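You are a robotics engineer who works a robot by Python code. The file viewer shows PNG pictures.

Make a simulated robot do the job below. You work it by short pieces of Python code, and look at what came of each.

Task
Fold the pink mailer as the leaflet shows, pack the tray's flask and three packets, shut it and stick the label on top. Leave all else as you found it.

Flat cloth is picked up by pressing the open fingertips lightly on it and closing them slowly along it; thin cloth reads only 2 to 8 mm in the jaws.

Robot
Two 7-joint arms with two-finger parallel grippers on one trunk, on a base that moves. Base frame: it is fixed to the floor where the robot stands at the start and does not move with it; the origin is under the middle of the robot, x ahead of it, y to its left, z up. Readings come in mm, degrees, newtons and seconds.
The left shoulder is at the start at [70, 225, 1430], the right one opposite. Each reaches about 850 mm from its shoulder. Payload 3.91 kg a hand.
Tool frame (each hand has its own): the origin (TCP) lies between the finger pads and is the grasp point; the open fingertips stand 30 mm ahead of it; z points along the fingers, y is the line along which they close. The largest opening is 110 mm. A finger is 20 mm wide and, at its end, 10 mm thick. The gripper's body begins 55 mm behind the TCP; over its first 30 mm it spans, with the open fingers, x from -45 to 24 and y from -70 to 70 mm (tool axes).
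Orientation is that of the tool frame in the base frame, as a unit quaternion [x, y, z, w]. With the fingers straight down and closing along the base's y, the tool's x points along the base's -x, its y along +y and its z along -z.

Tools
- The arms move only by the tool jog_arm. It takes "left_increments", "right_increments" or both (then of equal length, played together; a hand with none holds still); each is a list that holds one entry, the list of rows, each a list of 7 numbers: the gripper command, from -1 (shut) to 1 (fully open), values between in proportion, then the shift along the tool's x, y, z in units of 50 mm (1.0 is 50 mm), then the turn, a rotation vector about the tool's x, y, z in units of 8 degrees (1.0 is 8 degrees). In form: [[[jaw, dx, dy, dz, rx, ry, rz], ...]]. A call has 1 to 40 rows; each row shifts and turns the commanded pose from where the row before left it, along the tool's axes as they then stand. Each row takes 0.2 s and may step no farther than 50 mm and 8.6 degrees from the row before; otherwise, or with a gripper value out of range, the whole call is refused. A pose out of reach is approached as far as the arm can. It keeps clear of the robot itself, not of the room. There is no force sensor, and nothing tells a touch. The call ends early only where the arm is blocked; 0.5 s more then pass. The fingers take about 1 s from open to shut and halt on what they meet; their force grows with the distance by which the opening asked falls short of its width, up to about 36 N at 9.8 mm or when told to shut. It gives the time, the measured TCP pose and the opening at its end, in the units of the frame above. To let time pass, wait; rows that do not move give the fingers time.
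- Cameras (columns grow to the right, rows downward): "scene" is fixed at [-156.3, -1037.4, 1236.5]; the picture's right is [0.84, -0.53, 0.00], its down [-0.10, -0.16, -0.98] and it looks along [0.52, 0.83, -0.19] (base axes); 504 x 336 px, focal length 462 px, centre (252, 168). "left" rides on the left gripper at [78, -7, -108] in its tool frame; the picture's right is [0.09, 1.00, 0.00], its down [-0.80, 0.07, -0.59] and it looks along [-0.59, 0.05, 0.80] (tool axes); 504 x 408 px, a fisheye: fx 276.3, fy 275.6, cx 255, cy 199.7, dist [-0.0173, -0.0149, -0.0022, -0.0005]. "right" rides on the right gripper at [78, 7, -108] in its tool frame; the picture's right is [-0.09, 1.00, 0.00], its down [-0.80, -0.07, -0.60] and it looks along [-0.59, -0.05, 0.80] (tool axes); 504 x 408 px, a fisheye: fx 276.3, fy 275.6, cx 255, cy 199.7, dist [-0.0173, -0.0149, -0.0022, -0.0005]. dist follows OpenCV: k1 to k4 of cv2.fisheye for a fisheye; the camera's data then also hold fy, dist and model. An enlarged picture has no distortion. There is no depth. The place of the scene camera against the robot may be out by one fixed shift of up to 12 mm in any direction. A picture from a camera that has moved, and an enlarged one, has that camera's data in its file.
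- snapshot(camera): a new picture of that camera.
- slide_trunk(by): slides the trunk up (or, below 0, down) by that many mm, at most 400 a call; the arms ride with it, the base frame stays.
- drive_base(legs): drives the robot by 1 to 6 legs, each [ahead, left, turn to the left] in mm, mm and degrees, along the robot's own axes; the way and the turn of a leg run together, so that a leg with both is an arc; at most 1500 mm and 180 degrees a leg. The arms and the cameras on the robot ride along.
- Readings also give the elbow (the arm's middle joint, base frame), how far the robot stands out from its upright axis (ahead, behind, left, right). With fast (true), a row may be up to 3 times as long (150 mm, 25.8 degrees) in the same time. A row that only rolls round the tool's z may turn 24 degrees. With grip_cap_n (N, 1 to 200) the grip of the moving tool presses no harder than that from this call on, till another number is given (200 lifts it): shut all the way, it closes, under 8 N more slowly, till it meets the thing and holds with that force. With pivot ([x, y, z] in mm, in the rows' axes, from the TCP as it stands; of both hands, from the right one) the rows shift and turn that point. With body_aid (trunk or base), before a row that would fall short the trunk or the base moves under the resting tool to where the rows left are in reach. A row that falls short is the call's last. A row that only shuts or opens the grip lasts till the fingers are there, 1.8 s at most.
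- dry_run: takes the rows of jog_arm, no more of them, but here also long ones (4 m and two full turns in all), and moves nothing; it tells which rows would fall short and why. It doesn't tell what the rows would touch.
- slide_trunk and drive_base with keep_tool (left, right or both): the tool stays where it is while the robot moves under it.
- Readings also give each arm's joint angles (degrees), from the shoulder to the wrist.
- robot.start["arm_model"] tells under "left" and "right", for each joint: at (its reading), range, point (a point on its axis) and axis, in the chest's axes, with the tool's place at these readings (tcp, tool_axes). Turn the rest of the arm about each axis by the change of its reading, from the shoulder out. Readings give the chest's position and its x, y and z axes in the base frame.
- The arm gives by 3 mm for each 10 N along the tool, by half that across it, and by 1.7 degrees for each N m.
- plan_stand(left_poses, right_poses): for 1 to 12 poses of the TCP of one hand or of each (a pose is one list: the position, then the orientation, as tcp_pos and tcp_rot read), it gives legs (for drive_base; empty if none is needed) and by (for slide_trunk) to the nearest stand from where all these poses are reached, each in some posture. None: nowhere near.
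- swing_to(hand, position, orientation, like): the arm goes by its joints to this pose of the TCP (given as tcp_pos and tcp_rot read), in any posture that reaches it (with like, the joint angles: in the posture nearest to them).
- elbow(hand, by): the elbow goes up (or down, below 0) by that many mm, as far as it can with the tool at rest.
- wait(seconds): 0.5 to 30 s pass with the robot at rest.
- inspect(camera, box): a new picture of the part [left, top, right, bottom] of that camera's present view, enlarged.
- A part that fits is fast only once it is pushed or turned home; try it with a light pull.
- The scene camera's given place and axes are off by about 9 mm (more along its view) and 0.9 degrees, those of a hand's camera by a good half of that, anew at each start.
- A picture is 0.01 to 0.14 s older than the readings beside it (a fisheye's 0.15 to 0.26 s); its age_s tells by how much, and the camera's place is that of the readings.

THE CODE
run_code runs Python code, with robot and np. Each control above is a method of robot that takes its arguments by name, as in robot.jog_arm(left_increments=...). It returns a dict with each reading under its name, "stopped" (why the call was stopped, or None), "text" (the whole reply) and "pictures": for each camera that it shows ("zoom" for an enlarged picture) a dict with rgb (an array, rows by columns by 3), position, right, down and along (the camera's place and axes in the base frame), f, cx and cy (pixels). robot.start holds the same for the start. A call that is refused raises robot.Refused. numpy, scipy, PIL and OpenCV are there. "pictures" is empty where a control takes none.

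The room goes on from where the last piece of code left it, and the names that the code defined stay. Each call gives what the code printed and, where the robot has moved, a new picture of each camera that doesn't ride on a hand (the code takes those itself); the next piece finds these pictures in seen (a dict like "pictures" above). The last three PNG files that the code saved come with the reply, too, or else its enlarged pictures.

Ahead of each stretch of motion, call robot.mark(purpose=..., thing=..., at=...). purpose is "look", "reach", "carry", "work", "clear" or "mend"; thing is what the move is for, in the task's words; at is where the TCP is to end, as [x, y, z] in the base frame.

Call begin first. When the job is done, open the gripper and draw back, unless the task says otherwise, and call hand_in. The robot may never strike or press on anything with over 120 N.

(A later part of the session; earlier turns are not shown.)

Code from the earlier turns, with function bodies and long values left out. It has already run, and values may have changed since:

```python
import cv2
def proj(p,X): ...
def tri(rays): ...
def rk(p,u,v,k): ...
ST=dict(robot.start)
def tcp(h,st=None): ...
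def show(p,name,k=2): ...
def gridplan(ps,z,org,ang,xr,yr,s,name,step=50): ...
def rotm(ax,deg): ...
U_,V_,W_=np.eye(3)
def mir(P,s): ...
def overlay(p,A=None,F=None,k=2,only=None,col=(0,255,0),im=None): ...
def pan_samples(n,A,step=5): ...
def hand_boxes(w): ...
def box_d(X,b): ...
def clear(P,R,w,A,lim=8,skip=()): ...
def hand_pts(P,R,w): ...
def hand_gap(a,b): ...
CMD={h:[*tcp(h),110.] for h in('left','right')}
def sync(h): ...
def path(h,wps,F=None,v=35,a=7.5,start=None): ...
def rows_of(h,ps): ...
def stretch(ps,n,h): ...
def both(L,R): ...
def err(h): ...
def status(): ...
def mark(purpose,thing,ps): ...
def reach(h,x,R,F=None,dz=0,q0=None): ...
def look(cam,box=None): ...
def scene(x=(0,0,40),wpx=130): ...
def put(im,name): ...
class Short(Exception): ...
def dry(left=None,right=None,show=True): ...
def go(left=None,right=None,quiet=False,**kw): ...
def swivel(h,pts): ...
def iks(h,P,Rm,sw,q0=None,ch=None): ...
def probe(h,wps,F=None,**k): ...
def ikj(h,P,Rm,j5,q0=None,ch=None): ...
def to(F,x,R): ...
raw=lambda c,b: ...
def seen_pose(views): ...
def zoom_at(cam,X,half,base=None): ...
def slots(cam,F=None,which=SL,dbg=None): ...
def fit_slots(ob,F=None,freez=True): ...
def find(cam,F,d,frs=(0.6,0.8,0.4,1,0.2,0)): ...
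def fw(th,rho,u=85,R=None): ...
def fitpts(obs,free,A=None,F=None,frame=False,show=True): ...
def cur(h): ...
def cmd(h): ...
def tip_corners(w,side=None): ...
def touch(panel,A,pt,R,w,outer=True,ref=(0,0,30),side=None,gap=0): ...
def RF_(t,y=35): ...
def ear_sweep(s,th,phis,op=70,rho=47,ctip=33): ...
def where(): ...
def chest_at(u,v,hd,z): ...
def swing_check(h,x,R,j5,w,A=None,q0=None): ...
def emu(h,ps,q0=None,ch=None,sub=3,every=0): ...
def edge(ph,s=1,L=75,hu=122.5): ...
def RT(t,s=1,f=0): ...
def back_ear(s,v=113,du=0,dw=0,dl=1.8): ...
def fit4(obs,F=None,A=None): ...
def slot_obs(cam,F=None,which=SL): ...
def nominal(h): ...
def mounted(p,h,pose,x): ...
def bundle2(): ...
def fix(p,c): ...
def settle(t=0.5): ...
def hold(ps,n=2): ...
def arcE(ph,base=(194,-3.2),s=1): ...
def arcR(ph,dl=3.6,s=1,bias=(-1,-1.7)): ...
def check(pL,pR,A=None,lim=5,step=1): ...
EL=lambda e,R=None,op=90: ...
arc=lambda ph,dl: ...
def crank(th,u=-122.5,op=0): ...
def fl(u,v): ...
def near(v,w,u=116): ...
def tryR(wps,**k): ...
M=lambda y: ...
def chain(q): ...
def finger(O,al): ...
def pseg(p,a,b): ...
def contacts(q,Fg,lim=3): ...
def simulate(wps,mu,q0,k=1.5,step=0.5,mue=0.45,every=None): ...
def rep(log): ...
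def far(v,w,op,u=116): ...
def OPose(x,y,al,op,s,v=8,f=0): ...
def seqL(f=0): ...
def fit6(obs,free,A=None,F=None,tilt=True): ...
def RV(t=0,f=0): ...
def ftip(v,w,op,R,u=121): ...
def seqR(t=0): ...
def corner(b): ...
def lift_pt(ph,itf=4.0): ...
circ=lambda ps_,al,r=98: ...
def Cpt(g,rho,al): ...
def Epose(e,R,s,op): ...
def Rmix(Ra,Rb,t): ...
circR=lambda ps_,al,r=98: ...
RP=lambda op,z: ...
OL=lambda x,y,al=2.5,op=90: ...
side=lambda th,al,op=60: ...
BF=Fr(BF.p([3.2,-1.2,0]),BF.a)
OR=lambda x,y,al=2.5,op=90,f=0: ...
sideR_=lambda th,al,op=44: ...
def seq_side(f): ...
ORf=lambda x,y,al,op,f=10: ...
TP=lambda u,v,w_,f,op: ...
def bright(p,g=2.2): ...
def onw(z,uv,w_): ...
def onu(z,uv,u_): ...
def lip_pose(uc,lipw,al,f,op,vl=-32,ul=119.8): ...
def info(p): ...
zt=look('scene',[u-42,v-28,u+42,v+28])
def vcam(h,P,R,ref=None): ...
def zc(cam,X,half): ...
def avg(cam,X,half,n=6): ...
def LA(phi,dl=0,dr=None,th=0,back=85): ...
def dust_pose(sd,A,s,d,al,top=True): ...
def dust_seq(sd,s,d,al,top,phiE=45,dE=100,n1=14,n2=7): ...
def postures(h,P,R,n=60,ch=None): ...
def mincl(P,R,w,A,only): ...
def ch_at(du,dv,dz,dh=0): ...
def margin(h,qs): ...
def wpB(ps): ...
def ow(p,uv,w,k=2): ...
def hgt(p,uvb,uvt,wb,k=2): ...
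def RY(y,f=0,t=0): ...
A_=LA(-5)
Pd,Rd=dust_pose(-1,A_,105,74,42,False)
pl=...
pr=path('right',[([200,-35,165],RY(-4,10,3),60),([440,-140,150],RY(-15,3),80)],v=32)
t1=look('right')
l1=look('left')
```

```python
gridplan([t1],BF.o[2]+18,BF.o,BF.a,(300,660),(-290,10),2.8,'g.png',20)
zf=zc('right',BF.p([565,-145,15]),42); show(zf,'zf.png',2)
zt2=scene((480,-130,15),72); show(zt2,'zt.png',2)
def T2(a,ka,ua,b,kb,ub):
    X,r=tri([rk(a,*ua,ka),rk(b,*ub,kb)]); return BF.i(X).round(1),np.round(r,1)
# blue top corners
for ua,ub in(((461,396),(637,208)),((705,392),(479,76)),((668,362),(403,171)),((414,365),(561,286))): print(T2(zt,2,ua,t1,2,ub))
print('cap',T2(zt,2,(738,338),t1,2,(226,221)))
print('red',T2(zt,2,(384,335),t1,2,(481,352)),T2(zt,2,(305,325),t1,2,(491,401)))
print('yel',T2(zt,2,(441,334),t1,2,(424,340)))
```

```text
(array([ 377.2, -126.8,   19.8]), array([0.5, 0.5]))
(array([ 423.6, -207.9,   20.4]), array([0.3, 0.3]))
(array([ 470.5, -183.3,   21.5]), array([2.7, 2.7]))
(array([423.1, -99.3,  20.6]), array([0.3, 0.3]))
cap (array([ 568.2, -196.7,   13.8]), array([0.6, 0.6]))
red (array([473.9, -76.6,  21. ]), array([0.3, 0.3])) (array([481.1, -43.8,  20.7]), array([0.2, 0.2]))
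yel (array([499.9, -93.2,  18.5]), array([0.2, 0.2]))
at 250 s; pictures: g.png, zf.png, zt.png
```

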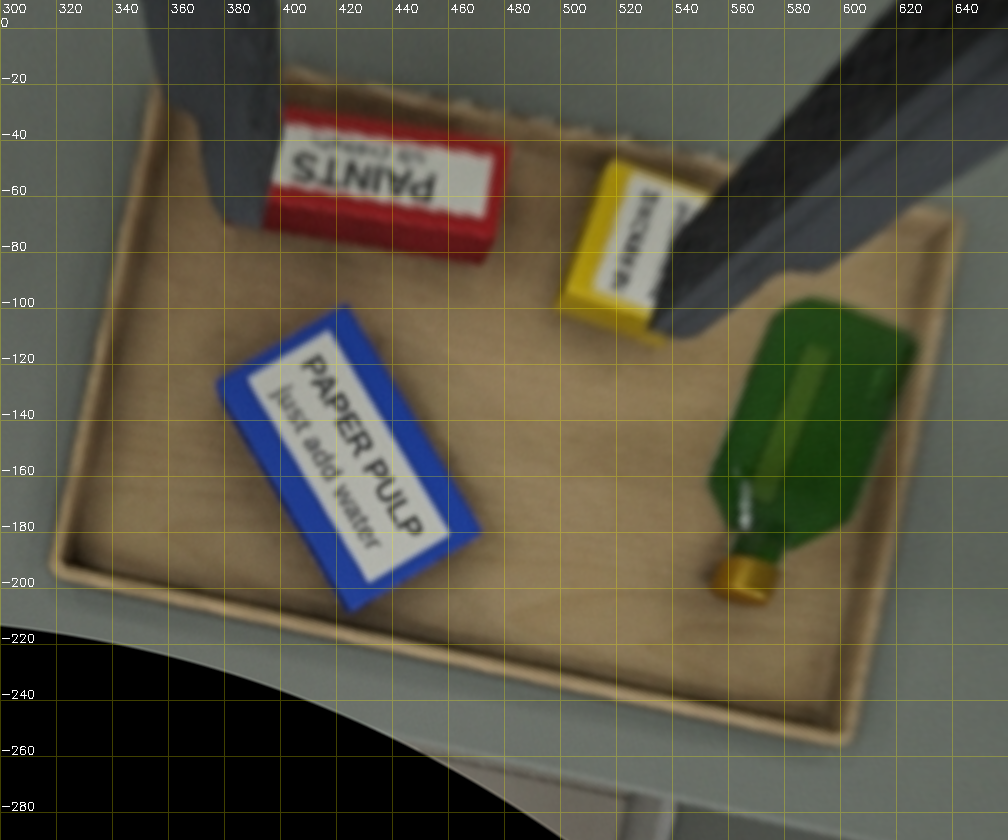

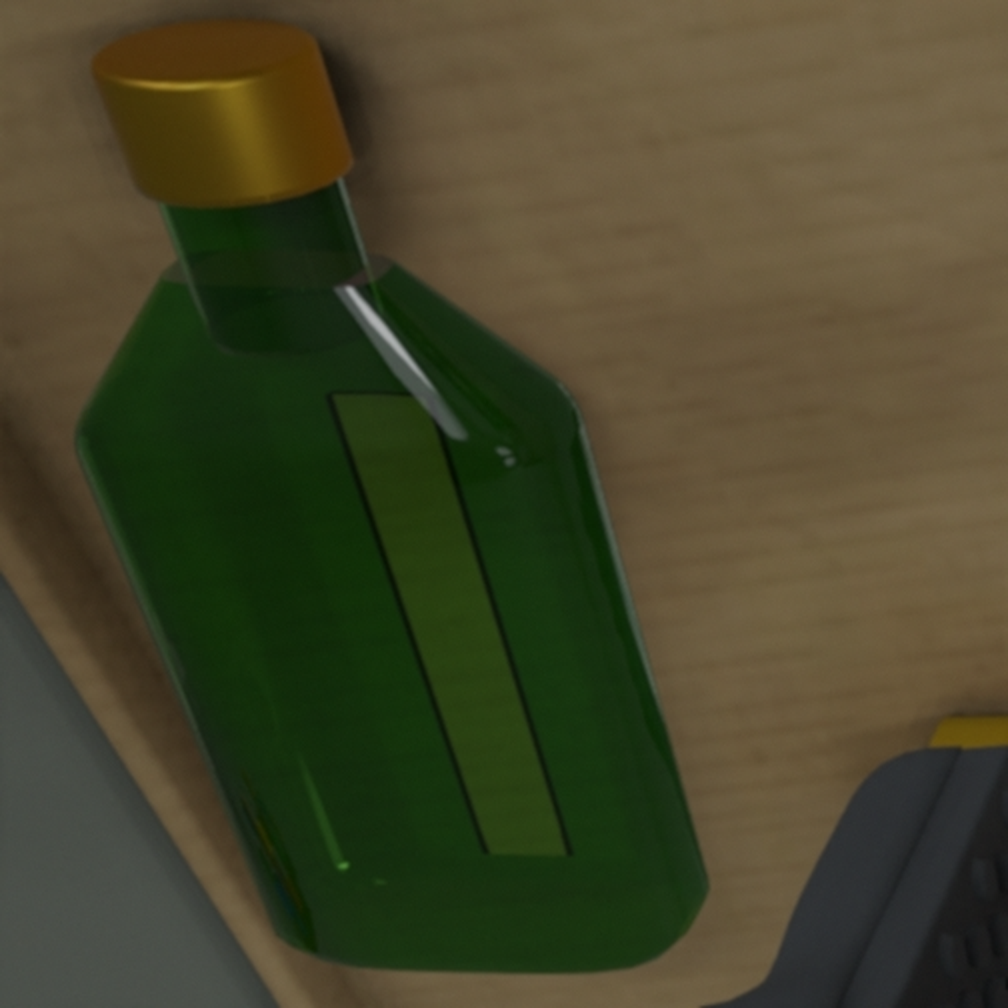

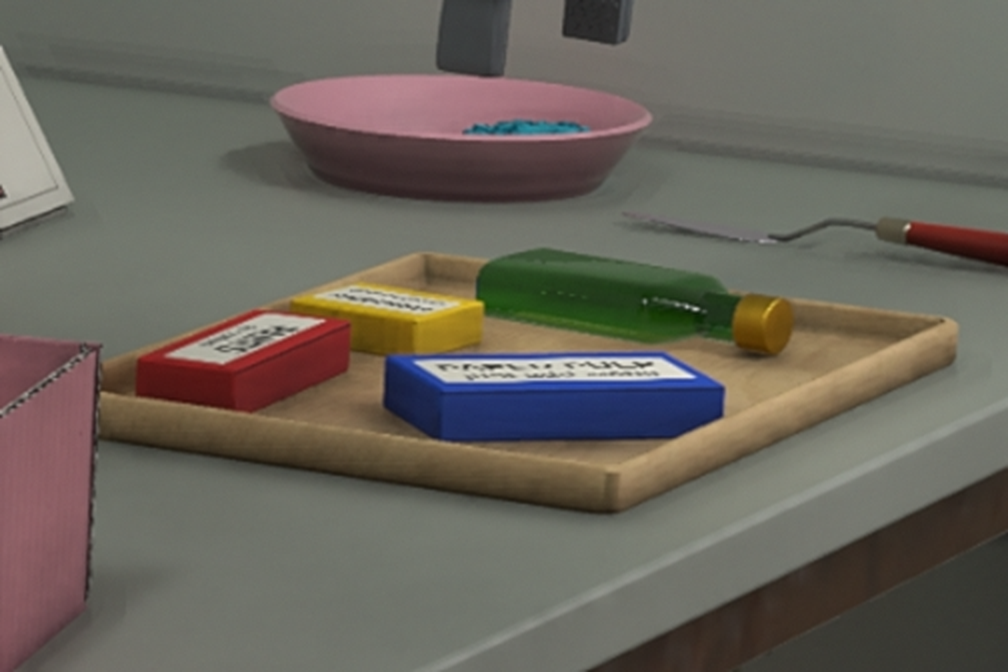

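```python
def wz(p,uv,X,k=2):
    o,d=rk(p,*uv,k); X=BF.p([*X,0]); t=((X-o)[:2]@d[:2])/(d[:2]@d[:2]); return round(float(BF.i(o+t*d)[2]),1)
print('bottoms',wz(zt2,(441,440),(377.2,-126.8)),wz(zt2,(723,420),(423.6,-207.9)),wz(zt2,(350,367),(473.9,-76.6)),wz(zt2,(415,356),(499.9,-93.2)))
print('tops',wz(zt2,(441,392),(377.2,-126.8)),wz(zt2,(723,386),(423.6,-207.9)),wz(zt2,(350,322),(473.9,-76.6)),wz(zt2,(415,322),(499.9,-93.2)))
print('rim',T2(zt2,2,(612,472),t1,2,(722,42)),T2(zt2,2,(957,318),t1,2,(130,163)),T2(zt2,2,(422,253),t1,2,(250,437)))
print('cap',T2(zt2,2,(770,326),zf,2,(205,52)))
for u in(-70,-55,-45,-35):
    for f in(0,4):
        print(u,f,probe('right',[([575,-150,90],RY(-22),60),([575,-150,36],RY(-22),60),([520,-130,140],RY(-18),60),([200,-30,150],RY(-5,f),60),([u,5,140],RY(0,f),60),([u,5,35],RY(0,f),60)],v=45))
```

```text
bottoms 4.3 9.7 5.2 5.7
tops 20.0 20.8 20.7 17.5
rim (array([ 315.4, -193.2,   12.8]), array([1.2, 1.2])) (array([ 604.2, -255.5,   14.6]), array([0.7, 0.7])) (array([645.7, -65.4,  13.8]), array([0., 0.]))
cap (array([ 565.8, -201. ,   13.9]), array([1., 1.]))
-70 0 fails at [-70.   5.  70.]: (row 26: the arm would meet the robot's body; short by 22.0 mm and 0.0 degrees; the last pose is in reach with
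-70 4 fails at [-70.   5.  35.]: (row 27: the arm would meet the robot's body; short by 35.0 mm and 0.0 degrees; the last pose is in reach with
-55 0 fails at [-55.   5.  70.]: (row 25: the arm would meet the robot's body; short by 9.0 mm and 0.0 degrees; the last pose is in reach with 
-55 4 fails at [-55.   5.  35.]: (row 26: the arm would meet the robot's body; short by 22.0 mm and 0.0 degrees; the last pose is in reach with
-45 0 fails at [-45.   5.  35.]: (row 26: the arm would meet the robot's body; short by 32.0 mm and 0.0 degrees; the last pose is in reach with
-45 4 fails at [-45.   5.  35.]: (row 26: the arm would meet the robot's body; short by 12.0 mm and 0.0 degrees; the last pose is in reach with
-35 0 fails at [-35.   5.  35.]: (row 26: the arm would meet the robot's body; short by 22.0 mm and 0.0 degrees; the last pose is in reach with
-35 4 ok
at 250 s; pictures: scene
```

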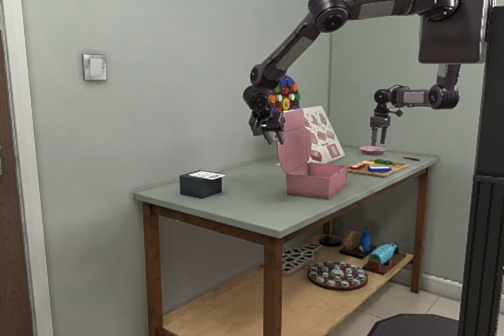

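```python
for u in(-70,-55):
    for f in(8,12,16):
        print(u,f,probe('right',[([575,-150,90],RY(-22,f),60),([575,-150,36],RY(-22,f),60),([520,-130,140],RY(-18,f),60),([200,-30,150],RY(-5,f),60),([u,15,140],RY(0,f),60),([u,15,35],RY(0,f),60)],v=45))
for yaw,P in((30,[423,-154,36]),(-100,[430,-53,36]),(80,[430,-53,36]),(-22,[525,-80,36])):
    print(yaw,probe('right',[(np.add(P,[0,0,60]),RY(yaw,0),60),(P,RY(yaw,0),60)],v=45),probe('right',[(np.add(P,[0,0,60]),RY(yaw,10),60),(P,RY(yaw,10),60)],v=45))
```

```text
-70 8 fails at [-70.  15.  35.]: (row 27: the arm would meet the robot's body; short by 23.0 mm and 0.0 degrees; the last pose is in reach with
-70 12 fails at [-70.  15.  35.]: (row 27: the arm would meet the robot's body; short by 10.0 mm and 0.0 degrees; the last pose is in reach with
-70 16 ok
-55 8 fails at [-55.  15.  35.]: (row 26: the arm would meet the robot's body; short by 12.0 mm and 0.0 degrees; the last pose is in reach with
-55 12 ok
-55 16 ok
30 ok ok
-100 ok ok
80 ok ok
-22 ok ok
at 250 s; pictures: scene
```

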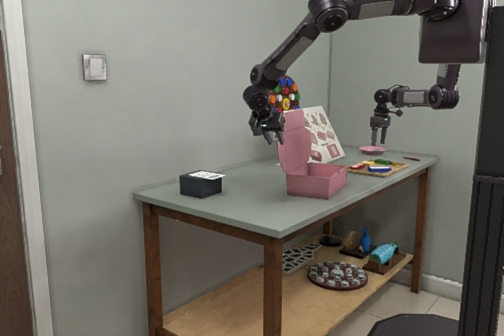

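```python
E=[ow(zf,x,15) for x in[(90,470),(260,890),(585,430),(705,875),(480,970)]]; print(E)
c1=(E[0]+E[2])/2; c2=(E[1]+E[3])/2; dirs=(E[1]-E[0])/np.linalg.norm(E[1]-E[0])+(E[3]-E[2])/np.linalg.norm(E[3]-E[2]); dirs/=np.linalg.norm(dirs)
yawF=np.degrees(np.arctan2(dirs[1],dirs[0]))-90; nrm=np.array([dirs[1],-dirs[0],0]); print(yawF,(E[2]-E[0])@nrm,(E[3]-E[1])@nrm)
cF=(c1+c2)/2; cF=cF+dirs*((E[4]-cF)@dirs-50); print(cF)
RF=RY(yawF,13)
tip=np.array([cF[0],cF[1],9.5]); GF=tip-30*RF[:,2]
pr=path('right',[(GF+[-12,-8,75],Rmix(RY(-15,3),RF,0.8),66),(GF+[0,0,36],RF,62,25)],v=32)
print(GF,len(pr))
mark('reach','flask',[(BF.p(GF),)])
go(None,hold(pr,2))
t2=look('right'); show(t2,'r.png',2)
gridplan([t2],BF.o[2]+14,BF.o,BF.a,(520,680),(-230,-70),6,'g.png',10)
```

```text
[array([ 607.7, -170.8,   15. ]), array([ 628.8, -119.1,   15. ]), array([ 554.7, -156.3,   15. ]), array([ 576.4, -102.3,   15. ]), array([611.3, -99.5,  15. ])]
-22.047179590335972 -54.567243163977814 -54.874468994728986
[ 588.95554245 -144.39554561   15.        ]
[ 586.4223465  -150.65059136   38.73110194] 7
left tcp [-228.9   92.9  227.4] err [ 1.1 -0.1 -0.4] [ 0.3 -0.  -0. ] w 33.7 q [81.9, 42.2, -125.8, 63.1, -22.4, 47.2, 48.9]
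right tcp [ 586.5 -152.9   76.6] err [ 0.  -2.2  1.8] [-0.4 -0.2 -0.2] w 62.1 q [8.6, 21.8, 46.4, 51.2, -29.7, -58.5, -4.7]
clock 252.3 chest z 1436.4 base [1200.2, -131.4, 116.6]
at 252 s; pictures: scene, r.png, g.png
```

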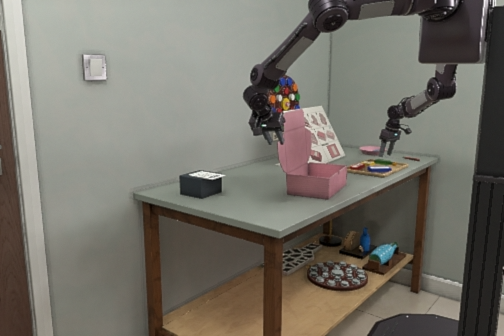

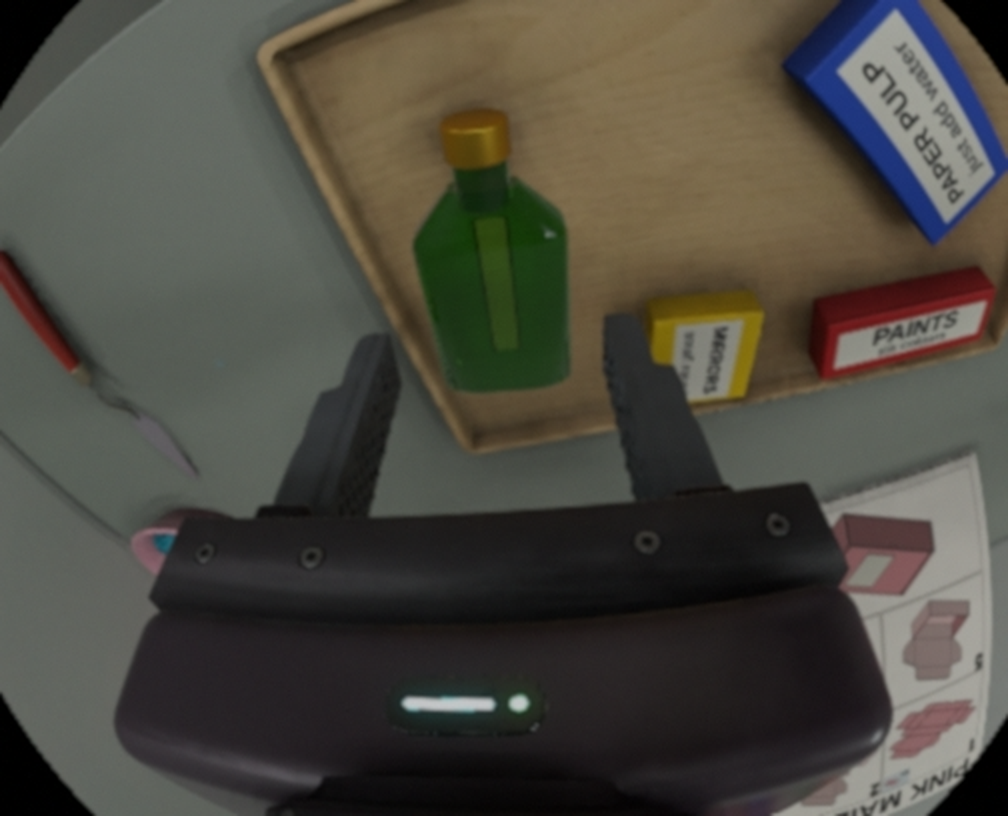

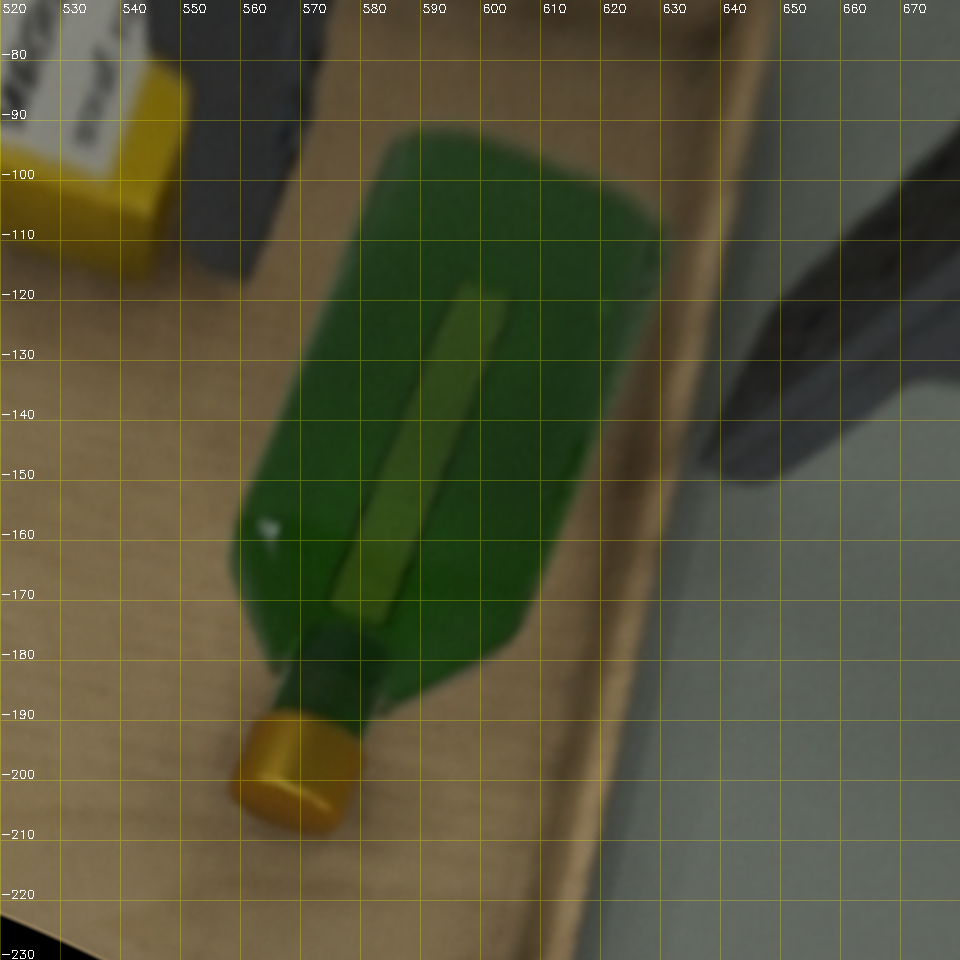

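```python
Pm,Rm_=tcp('right')
im=cv2.resize(bright(t2,1.5),None,fx=3,fy=3,interpolation=cv2.INTER_CUBIC)
def dots(im,p,Xs,k,col=(255,0,0)):
    for X in Xs:
        q=(proj(p,X)+.5)*k-.5; cv2.circle(im,tuple(np.round(q).astype(int)),2,col,-1)
dots(im,t2,[Pm+Rm_@np.array([x,s*(31+t),30]) for x in(-10,10) for s in(1,-1) for t in(0,10)],3)
RF=RY(-22.4,13); nF=rotm(W_,-22.4)@U_
tip=np.array([585.5,-159,11.5])-2.5*nF; GF=tip-30*RF[:,2]
dots(im,t2,[BF.p(GF+RF@np.array([x,s*(28.5+t),26])) for x in(-10,10) for s in(1,-1) for t in(0,10)],3,(255,255,0))
put(im[130:700,480:1050].repeat(2,0).repeat(2,1),'r.png')
```

```text
at 252 s; pictures: r.png
```

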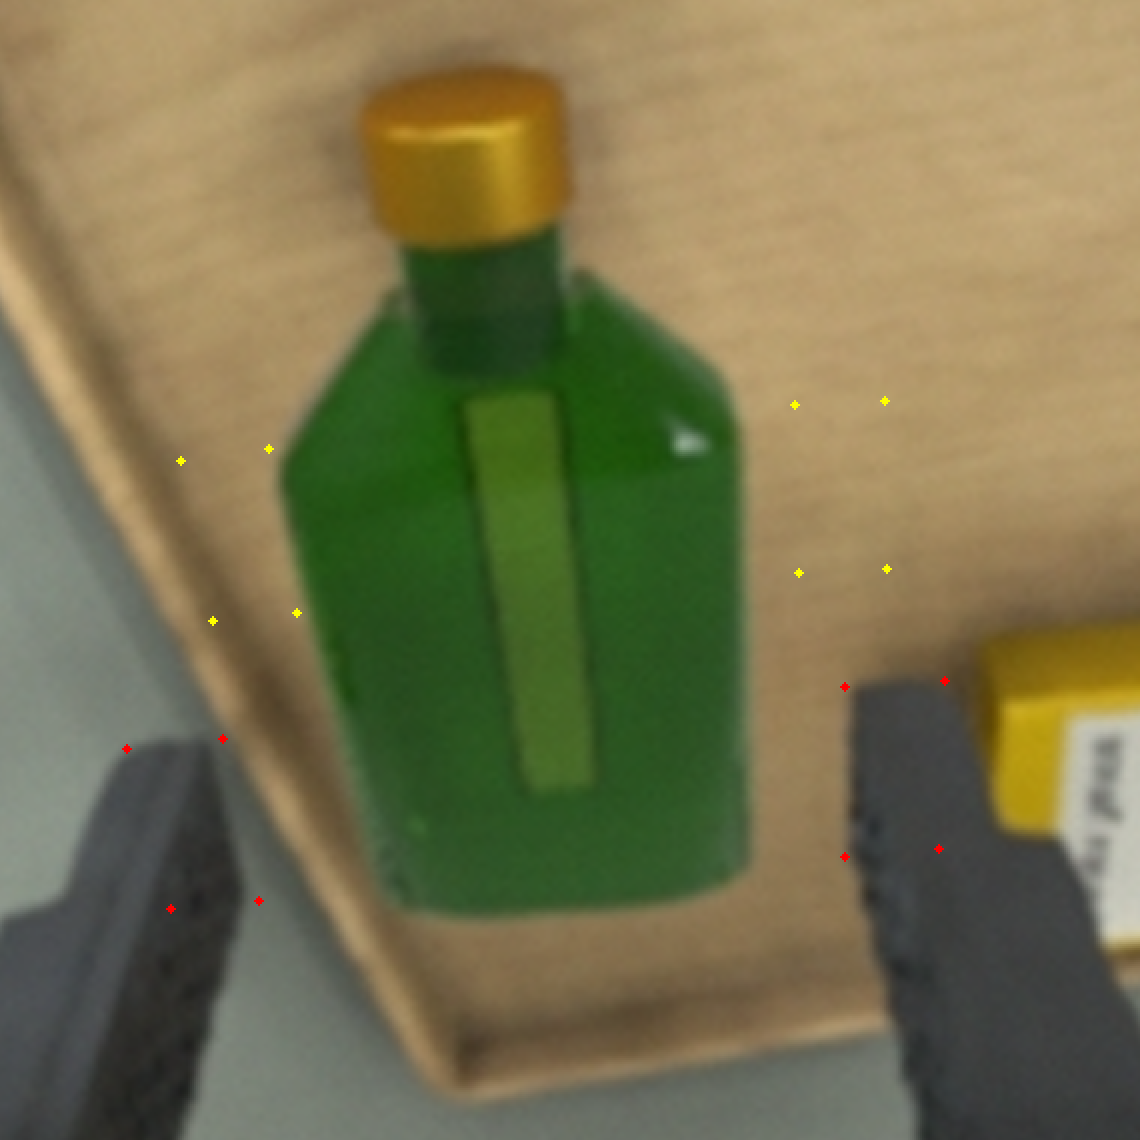

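```python
dE=BF.i(CMD['right'][0])-BF.i(tcp('right')[0]); print(dE)
G=GF+0.7*dE+1.0*(rotm(W_,-22.4)@V_)
pr=path('right',[(G+[0,0,18],RF,56,20),(G,RF,56,10)])
pr=hold(pr,1); pr=pr+[(pr[-1][0],pr[-1][1],0)]
mark('reach','flask',pr)
go(None,pr,grip_cap_n=20)
t3=look('right'); show(t3,'r.png',2)
```

```text
[-0.02839638  2.22184645 -1.82355734]
left tcp [-229.    92.8  227.5] err [ 1.  -0.1 -0.3] [ 0.2 -0.   0.1] w 33.7 q [81.9, 42.2, -125.8, 63.1, -22.4, 47.2, 48.9]
right tcp [ 580.4 -162.3   40. ] err [-0.6 -0.5  0.5] [-0.6  0.2  0. ] w 49.3 q [9.2, 23.1, 44.0, 43.2, -26.4, -51.9, -7.3]
clock 254.5 chest z 1436.4 base [1200.2, -131.4, 116.6]
at 255 s; pictures: scene, r.png
```

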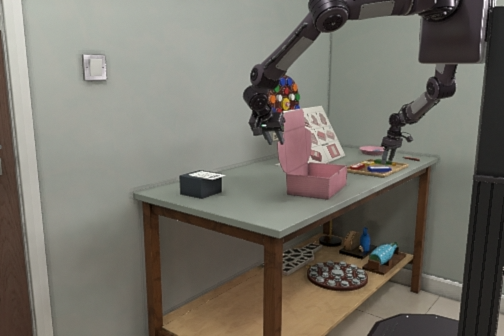

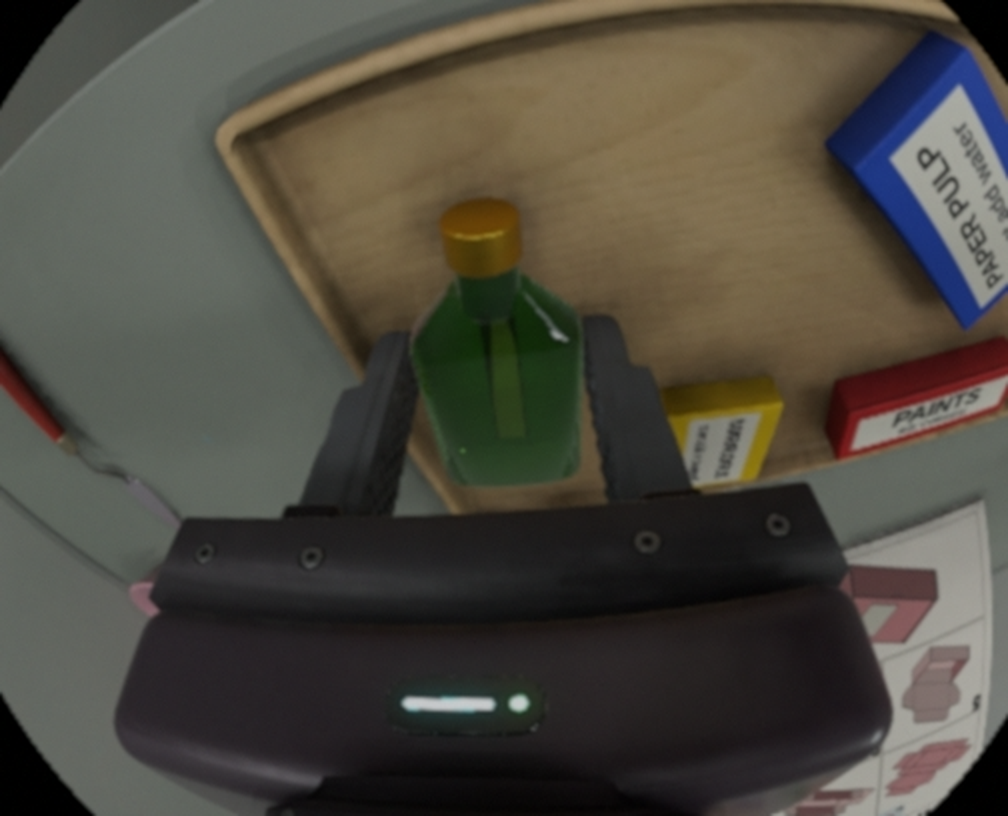

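```python
G=BF.i(CMD['right'][0]); Rp=RY(0,13); hz=G[2]+0.5-5.0
PLf=np.array([-50,-2,hz+1.25-0.6])
pr=path('right',[(G+[-2,0,12],RF,0,12),(G+[-20,5,60],RF,0,26),([470,-125,135],RY(-18,13),0,36),([200,-40,150],RY(-7,13),0,42),([20,-6,145],RY(-1,13),0,40),([-38,-2,118],Rp,0,32),(PLf+[0,0,38],Rp,0,24),(PLf+[0,0,8],Rp,0,15),(PLf,Rp,0,4)])
print(len(pr),PLf)
check(None,[(P,R,50) for P,R,w in pr[-12:]],lim=10)
dry(None,pr)
```

```text
28 [-50.          -2.          35.60461181]
0 r [ 92. -20. 147.] 50 low 116 {} gap 244
1 r [ 56. -13. 146.] 50 low 115 {} gap 208
2 r [ 20.  -6. 145.] 50 low 114 {} gap 172
3 r [  1.  -5. 136.] 50 low 105 {} gap 154
4 r [-19.  -3. 127.] 50 low 96 {} gap 137
5 r [-38.  -2. 118.] 50 low 87 {} gap 120
6 r [-44.  -2.  96.] 50 low 64 {} gap 118
7 r [-50.  -2.  74.] 50 low 42 {} gap 117
8 r [-50.  -2.  59.] 50 low 27 {} gap 117
9 r [-50.  -2.  44.] 50 low 12 {} gap 118
10 r [-50.  -2.  40.] 50 low 8 {'floor/tip+1': 6.9, 'floor/tip-1': 6.9} gap 119
11 r [-50.  -2.  36.] 50 low 4 {'floor/tip+1': 3.0, 'floor/tip-1': 3.0, 'stripL/body': 8.7, 'innerL/body': 8.7} gap 119
every row is in reach
at 255 s; pictures: scene
```

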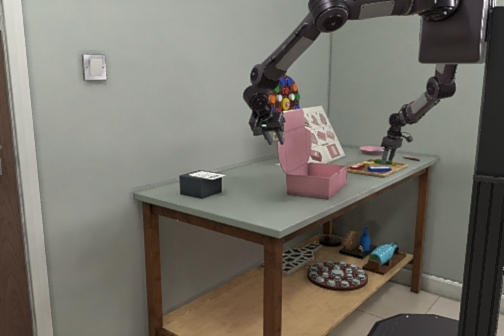

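```python
mark('carry','flask',pr)
go(None,hold(pr,1))
t4=look('right'); put(overlay(t4,only=['floor','back','front','innerL','innerR']),'r.png')
zs=scene((0,0,60),110); show(zs,'s.png',2)
```

```text
left tcp [-229.1   94.   227.1] err [ 0.9  1.1 -0.7] [ 0.2 -0.   0.1] w 33.7 q [81.9, 42.2, -125.8, 63.3, -22.4, 47.0, 48.9]
right tcp [-52.2  -2.   39.1] err [-2.2  0.   3.5] [-0.4 -0.   0.2] w 49.5 q [24.5, -7.0, -49.0, 43.8, -9.2, -55.4, 51.3]
clock 261.0 chest z 1437.6 base [1200.2, -131.4, 116.6]
at 261 s; pictures: scene, r.png, s.png
```

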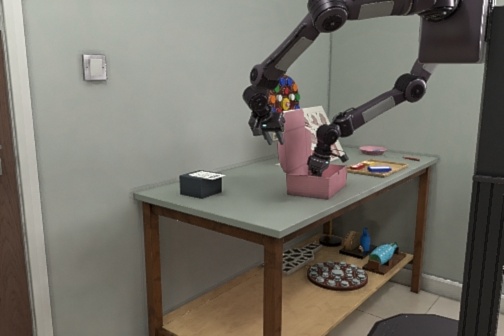

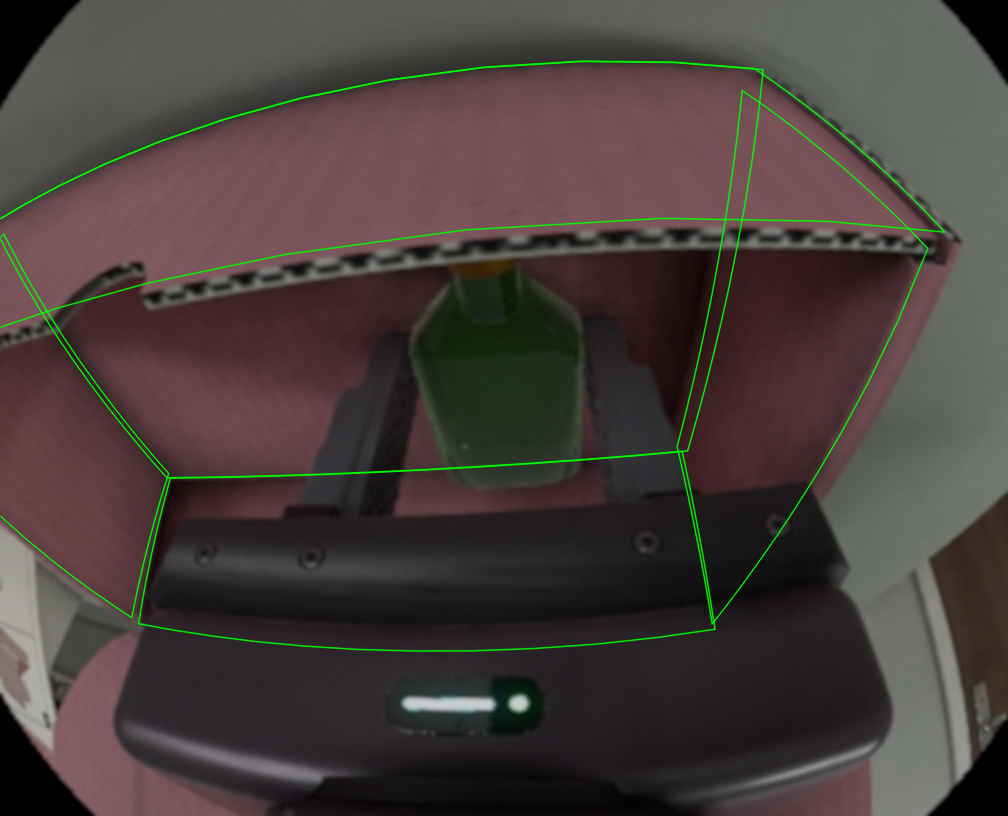

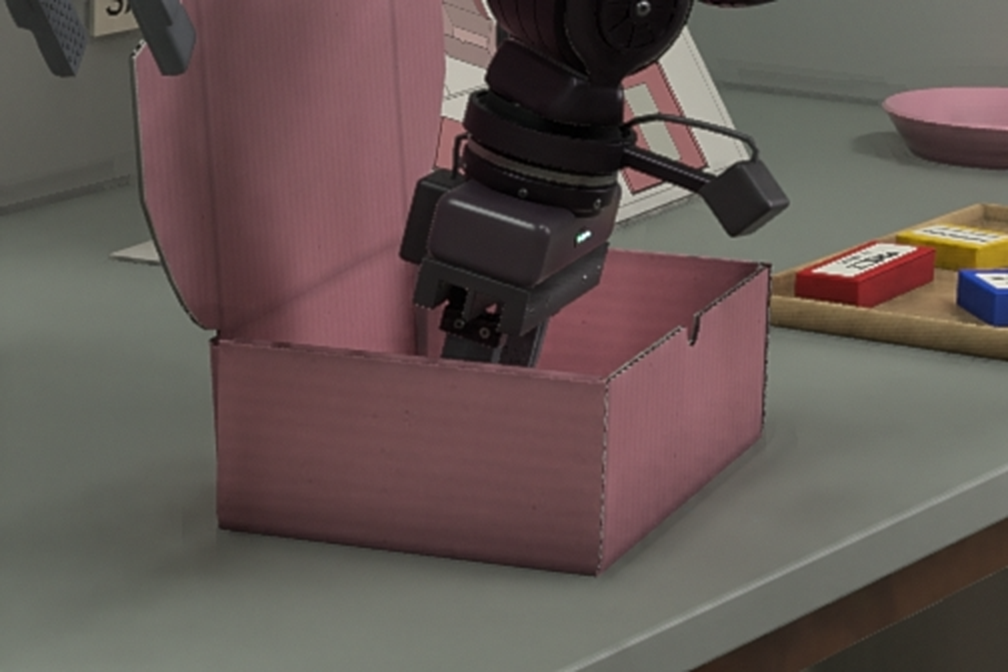

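```python
G=BF.i(CMD['right'][0])
pr=[(CMD['right'][0],CMD['right'][1],61)]
p2=path('right',[(G+[1,0,30],Rp,61,16),(G+[12,-3,75],RY(0,12),63,26)],start=pr[-1])
pr=pr+p2
mark('clear','flask',pr)
RB=RY(29.6,5); GB=np.array([423.6,-154.3,8.0])-30*RB[:,2]
p3=path('right',[([40,-15,135],RY(3,10),65,36),([190,-60,138],RY(13,7),68,42),(GB+[-35,14,70],RY(27,5),70,40),(GB+[0,0,32],RB,70,26)],start=pr[-1])
check(None,(pr+p3)[:12],lim=8)
go(None,pr,quiet=True)
mark('reach','blue packet',[(BF.p(GB),)])
go(None,hold(p3,2))
t5=look('right'); gridplan([t5],BF.o[2]+20.3,BF.o,BF.a,(330,570),(-230,-10),4,'g.png',10)
l2=look('left'); z=zc('left',BF.p([0,0,20]),70); show(z,'l.png',2)
```

```text
0 r [-50.  -2.  36.] 61 low 4 {'floor/tip+1': 3.0, 'floor/tip-1': 3.0} gap 119
1 r [-49.  -2.  51.] 61 low 19 {} gap 118
2 r [-49.  -2.  66.] 61 low 34 {} gap 119
3 r [-44.  -4.  88.] 62 low 57 {} gap 119
4 r [-38.  -5. 111.] 63 low 79 {} gap 122
5 r [-12.  -8. 119.] 64 low 87 {} gap 145
6 r [ 14. -12. 127.] 64 low 96 {} gap 169
7 r [ 40. -15. 135.] 65 low 104 {} gap 194
8 r [ 78. -26. 136.] 66 low 104 {} gap 233
9 r [115. -37. 136.] 66 low 105 {} gap 272
10 r [152. -49. 137.] 67 low 106 {} gap 311
11 r [190. -60. 138.] 68 low 107 {} gap 350
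left tcp [-228.5   92.3  227.1] err [ 1.5 -0.6 -0.7] [ 0.2 -0.   0.1] w 33.7 q [81.7, 42.1, -125.8, 62.9, -22.3, 47.2, 48.9]
right tcp [ 427.  -156.6   69.9] err [ 2.1 -0.1 -0. ] [-0.2 -0.  -0.1] w 70.4 q [-4.3, 25.8, 19.1, 69.0, -59.2, -54.9, 1.3]
clock 269.2 chest z 1437.7 base [1200.2, -131.4, 116.6]
at 269 s; pictures: scene, g.png, l.png
```

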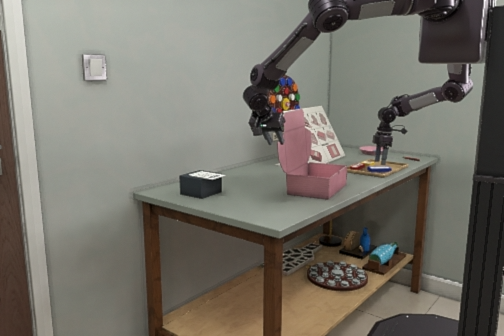

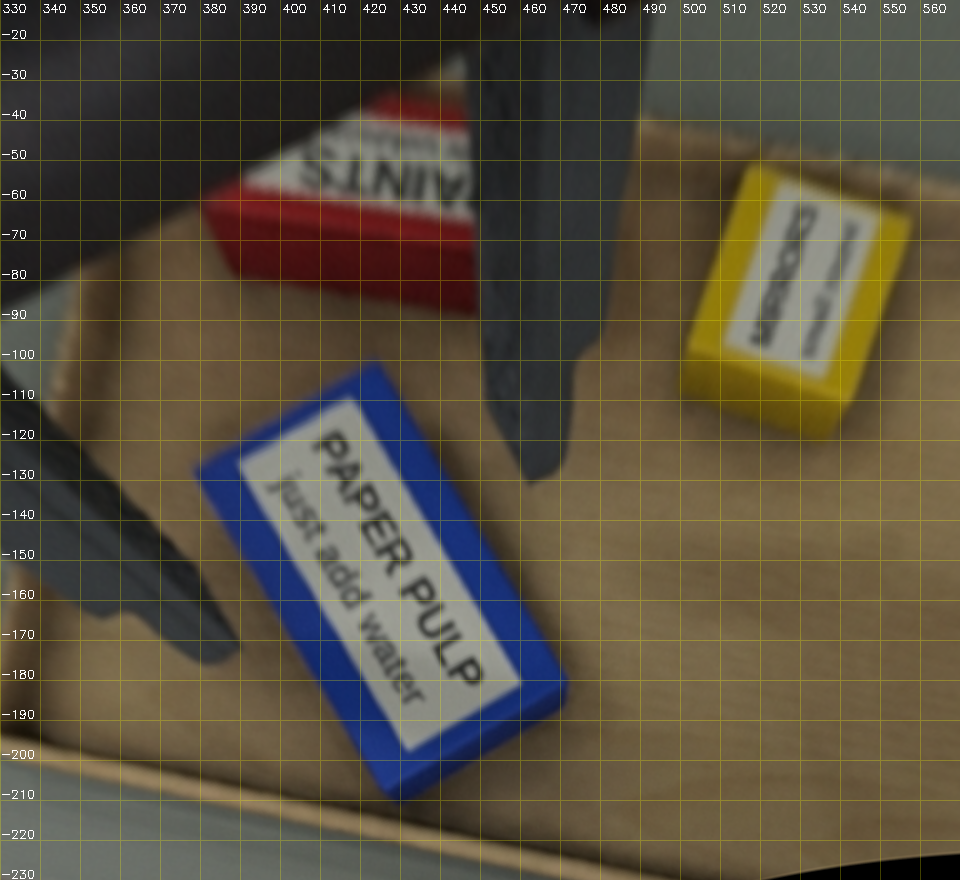

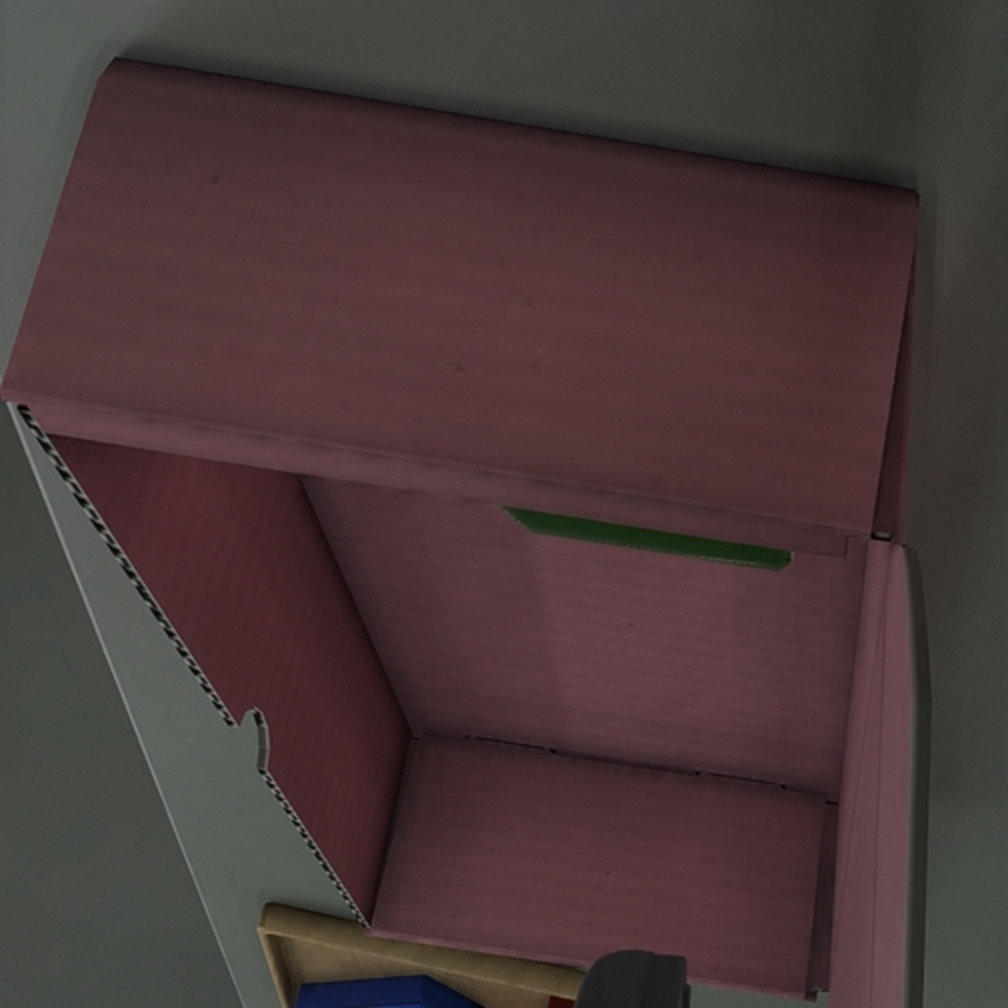

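```python
RB=RY(30.5,5); G=GB+[-0.5,0.5,0]
pr=path('right',[(G+[0,0,12],RB,68,20),(G,RB,66,12)]); pr=pr+[(pr[-1][0],pr[-1][1],0)]
mark('reach','blue packet',pr)
go(None,pr,grip_cap_n=15)
wB=ST['right_grip_width']; assert 45<wB<58
hz=BF.i(tcp('right')[0])[2]; print(hz)
Rp=RY(0,5); PLb=np.array([18,21,G[2]-5.0+1.25])
pr=path('right',[(G+[0,0,14],RB,0,14),(G+[-25,10,65],RY(28,5),0,30),([300,-100,135],RY(19,5),0,40),([170,-30,142],RY(8,5),0,42),([45,14,135],RY(1,5),0,40),(PLb+[3,0,70],Rp,0,34),(PLb+[0,0,34],Rp,0,24),(PLb+[0,0,8],Rp,0,15),(PLb,Rp,0,4)])
check(None,[(P,R,53) for P,R,w in pr[-9:]],lim=10)
mark('carry','blue packet',pr)
go(None,hold(pr,1))
t4=look('right'); put(overlay(t4,only=['floor','back','front','innerL','innerR']),'r.png')
```

```text
left tcp [-228.3   92.3  227.1] err [ 1.7 -0.7 -0.7] [ 0.2 -0.   0.1] w 33.7 q [81.7, 42.1, -125.8, 62.9, -22.3, 47.2, 48.9]
right tcp [ 426.3 -155.2   39.3] err [1.9 0.9 1.4] [-0.4 -0.2  0. ] w 53.3 q [-2.7, 26.6, 14.3, 62.6, -51.9, -50.5, -4.6]
clock 271.9 chest z 1437.7 base [1200.2, -131.4, 116.6]
39.254659281241054
0 r [ 45.  14. 135.] 53 low 104 {} gap 189
1 r [ 33.  18. 120.] 53 low 89 {} gap 177
2 r [ 21.  21. 104.] 53 low 73 {} gap 165
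3 r [19. 21. 86.] 53 low 55 {} gap 165
4 r [18. 21. 68.] 53 low 37 {} gap 167
5 r [18. 21. 55.] 53 low 24 {} gap 171
6 r [18. 21. 42.] 53 low 11 {} gap 173
7 r [18. 21. 38.] 53 low 7 {'floor/tip+1': 6.3, 'floor/tip-1': 6.3} gap 173
8 r [18. 21. 34.] 53 low 3 {'floor/tip+1': 2.3, 'floor/tip-1': 2.3} gap 173
left tcp [-229.2   92.   226.8] err [ 0.8 -0.9 -1. ] [ 0.2 -0.   0.1] w 33.7 q [81.8, 42.2, -125.8, 63.3, -22.3, 47.0, 48.9]
right tcp [16.2 20.1 36.3] err [-1.8 -0.9  2.1] [-0.2  0.1  0.2] w 53.3 q [29.1, -6.3, -34.4, 36.0, -17.6, -57.9, 43.3]
clock 276.5 chest z 1437.7 base [1200.2, -131.5, 116.6]
at 277 s; pictures: scene, r.png
```

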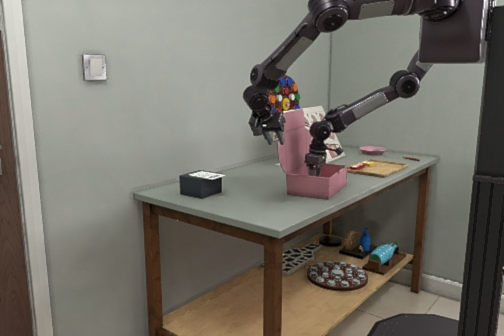

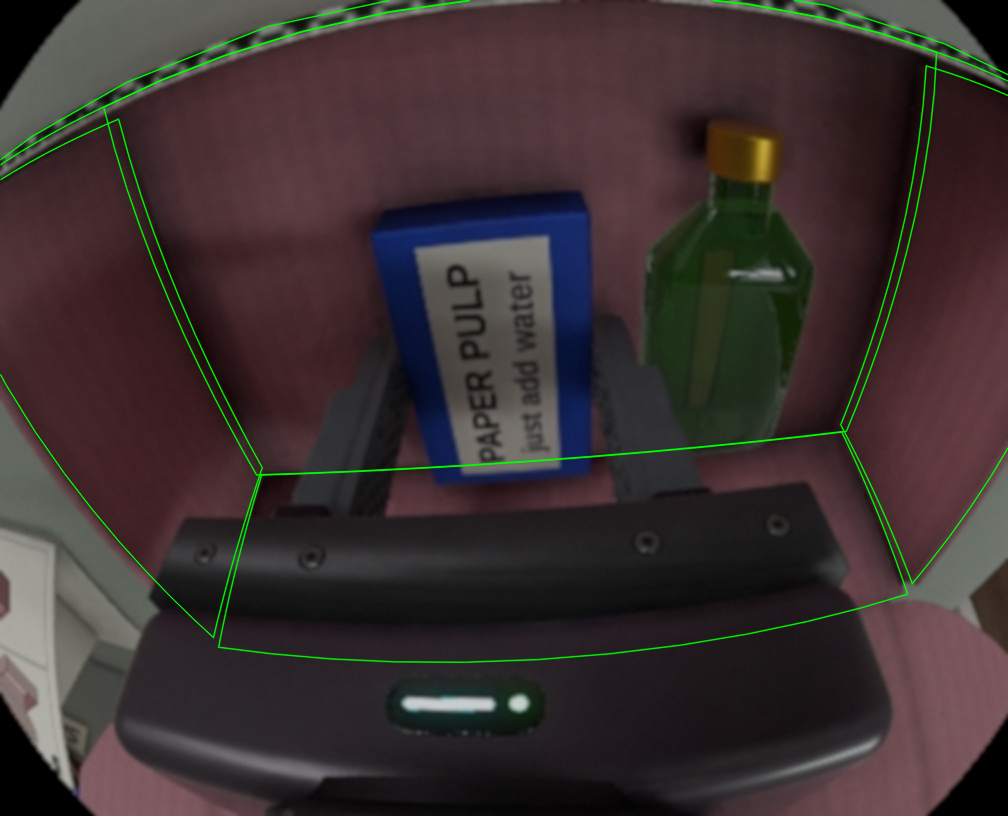

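```python
G=BF.i(CMD['right'][0])
pr=[(CMD['right'][0],CMD['right'][1],61)]
pr=pr+path('right',[(G+[1,0,30],Rp,61,16),(G+[12,-5,75],RY(0,5),61,26)],start=pr[-1])
RYl=RY(-19,5); GY=np.array([530,-78.5,8.0])-30*RYl[:,2]
p3=path('right',[([75,5,135],RY(-2,5),60,36),([230,-25,138],RY(-8,5),60,42),(GY+[-45,6,70],RY(-18,5),58,42),(GY+[0,0,30],RYl,58,28)],start=pr[-1])
check(None,(pr+p3)[4:12],lim=8)
mark('clear','blue packet',pr); go(None,pr,quiet=True)
mark('reach','yellow packet',[(BF.p(GY),)])
go(None,hold(p3,2))
t5=look('right'); gridplan([t5],BF.o[2]+19,BF.o,BF.a,(340,600),(-150,10),3.8,'g.png',10)
```

```text
0 r [ 30.  16. 109.] 61 low 78 {} gap 174
1 r [ 53.  10. 122.] 60 low 91 {} gap 197
2 r [ 75.   5. 135.] 60 low 104 {} gap 221
3 r [114.  -2. 136.] 60 low 105 {} gap 260
4 r [152. -10. 136.] 60 low 106 {} gap 300
5 r [191. -18. 137.] 60 low 106 {} gap 340
6 r [230. -25. 138.] 60 low 107 {} gap 380
7 r [266. -32. 134.] 60 low 103 {} gap 417
left tcp [-228.7   94.1  227.2] err [ 1.3  1.1 -0.6] [ 0.2 -0.   0.1] w 33.7 q [81.9, 42.2, -125.8, 63.2, -22.4, 47.1, 48.9]
right tcp [530.1 -83.8  67.8] err [ 0.9 -2.8 -0.1] [-0.3  0.  -0.1] w 58.7 q [19.3, 29.1, 19.6, 37.6, -37.8, -56.1, 18.3]
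clock 283.6 chest z 1437.6 base [1200.2, -131.4, 116.6]
at 284 s; pictures: scene, g.png
```

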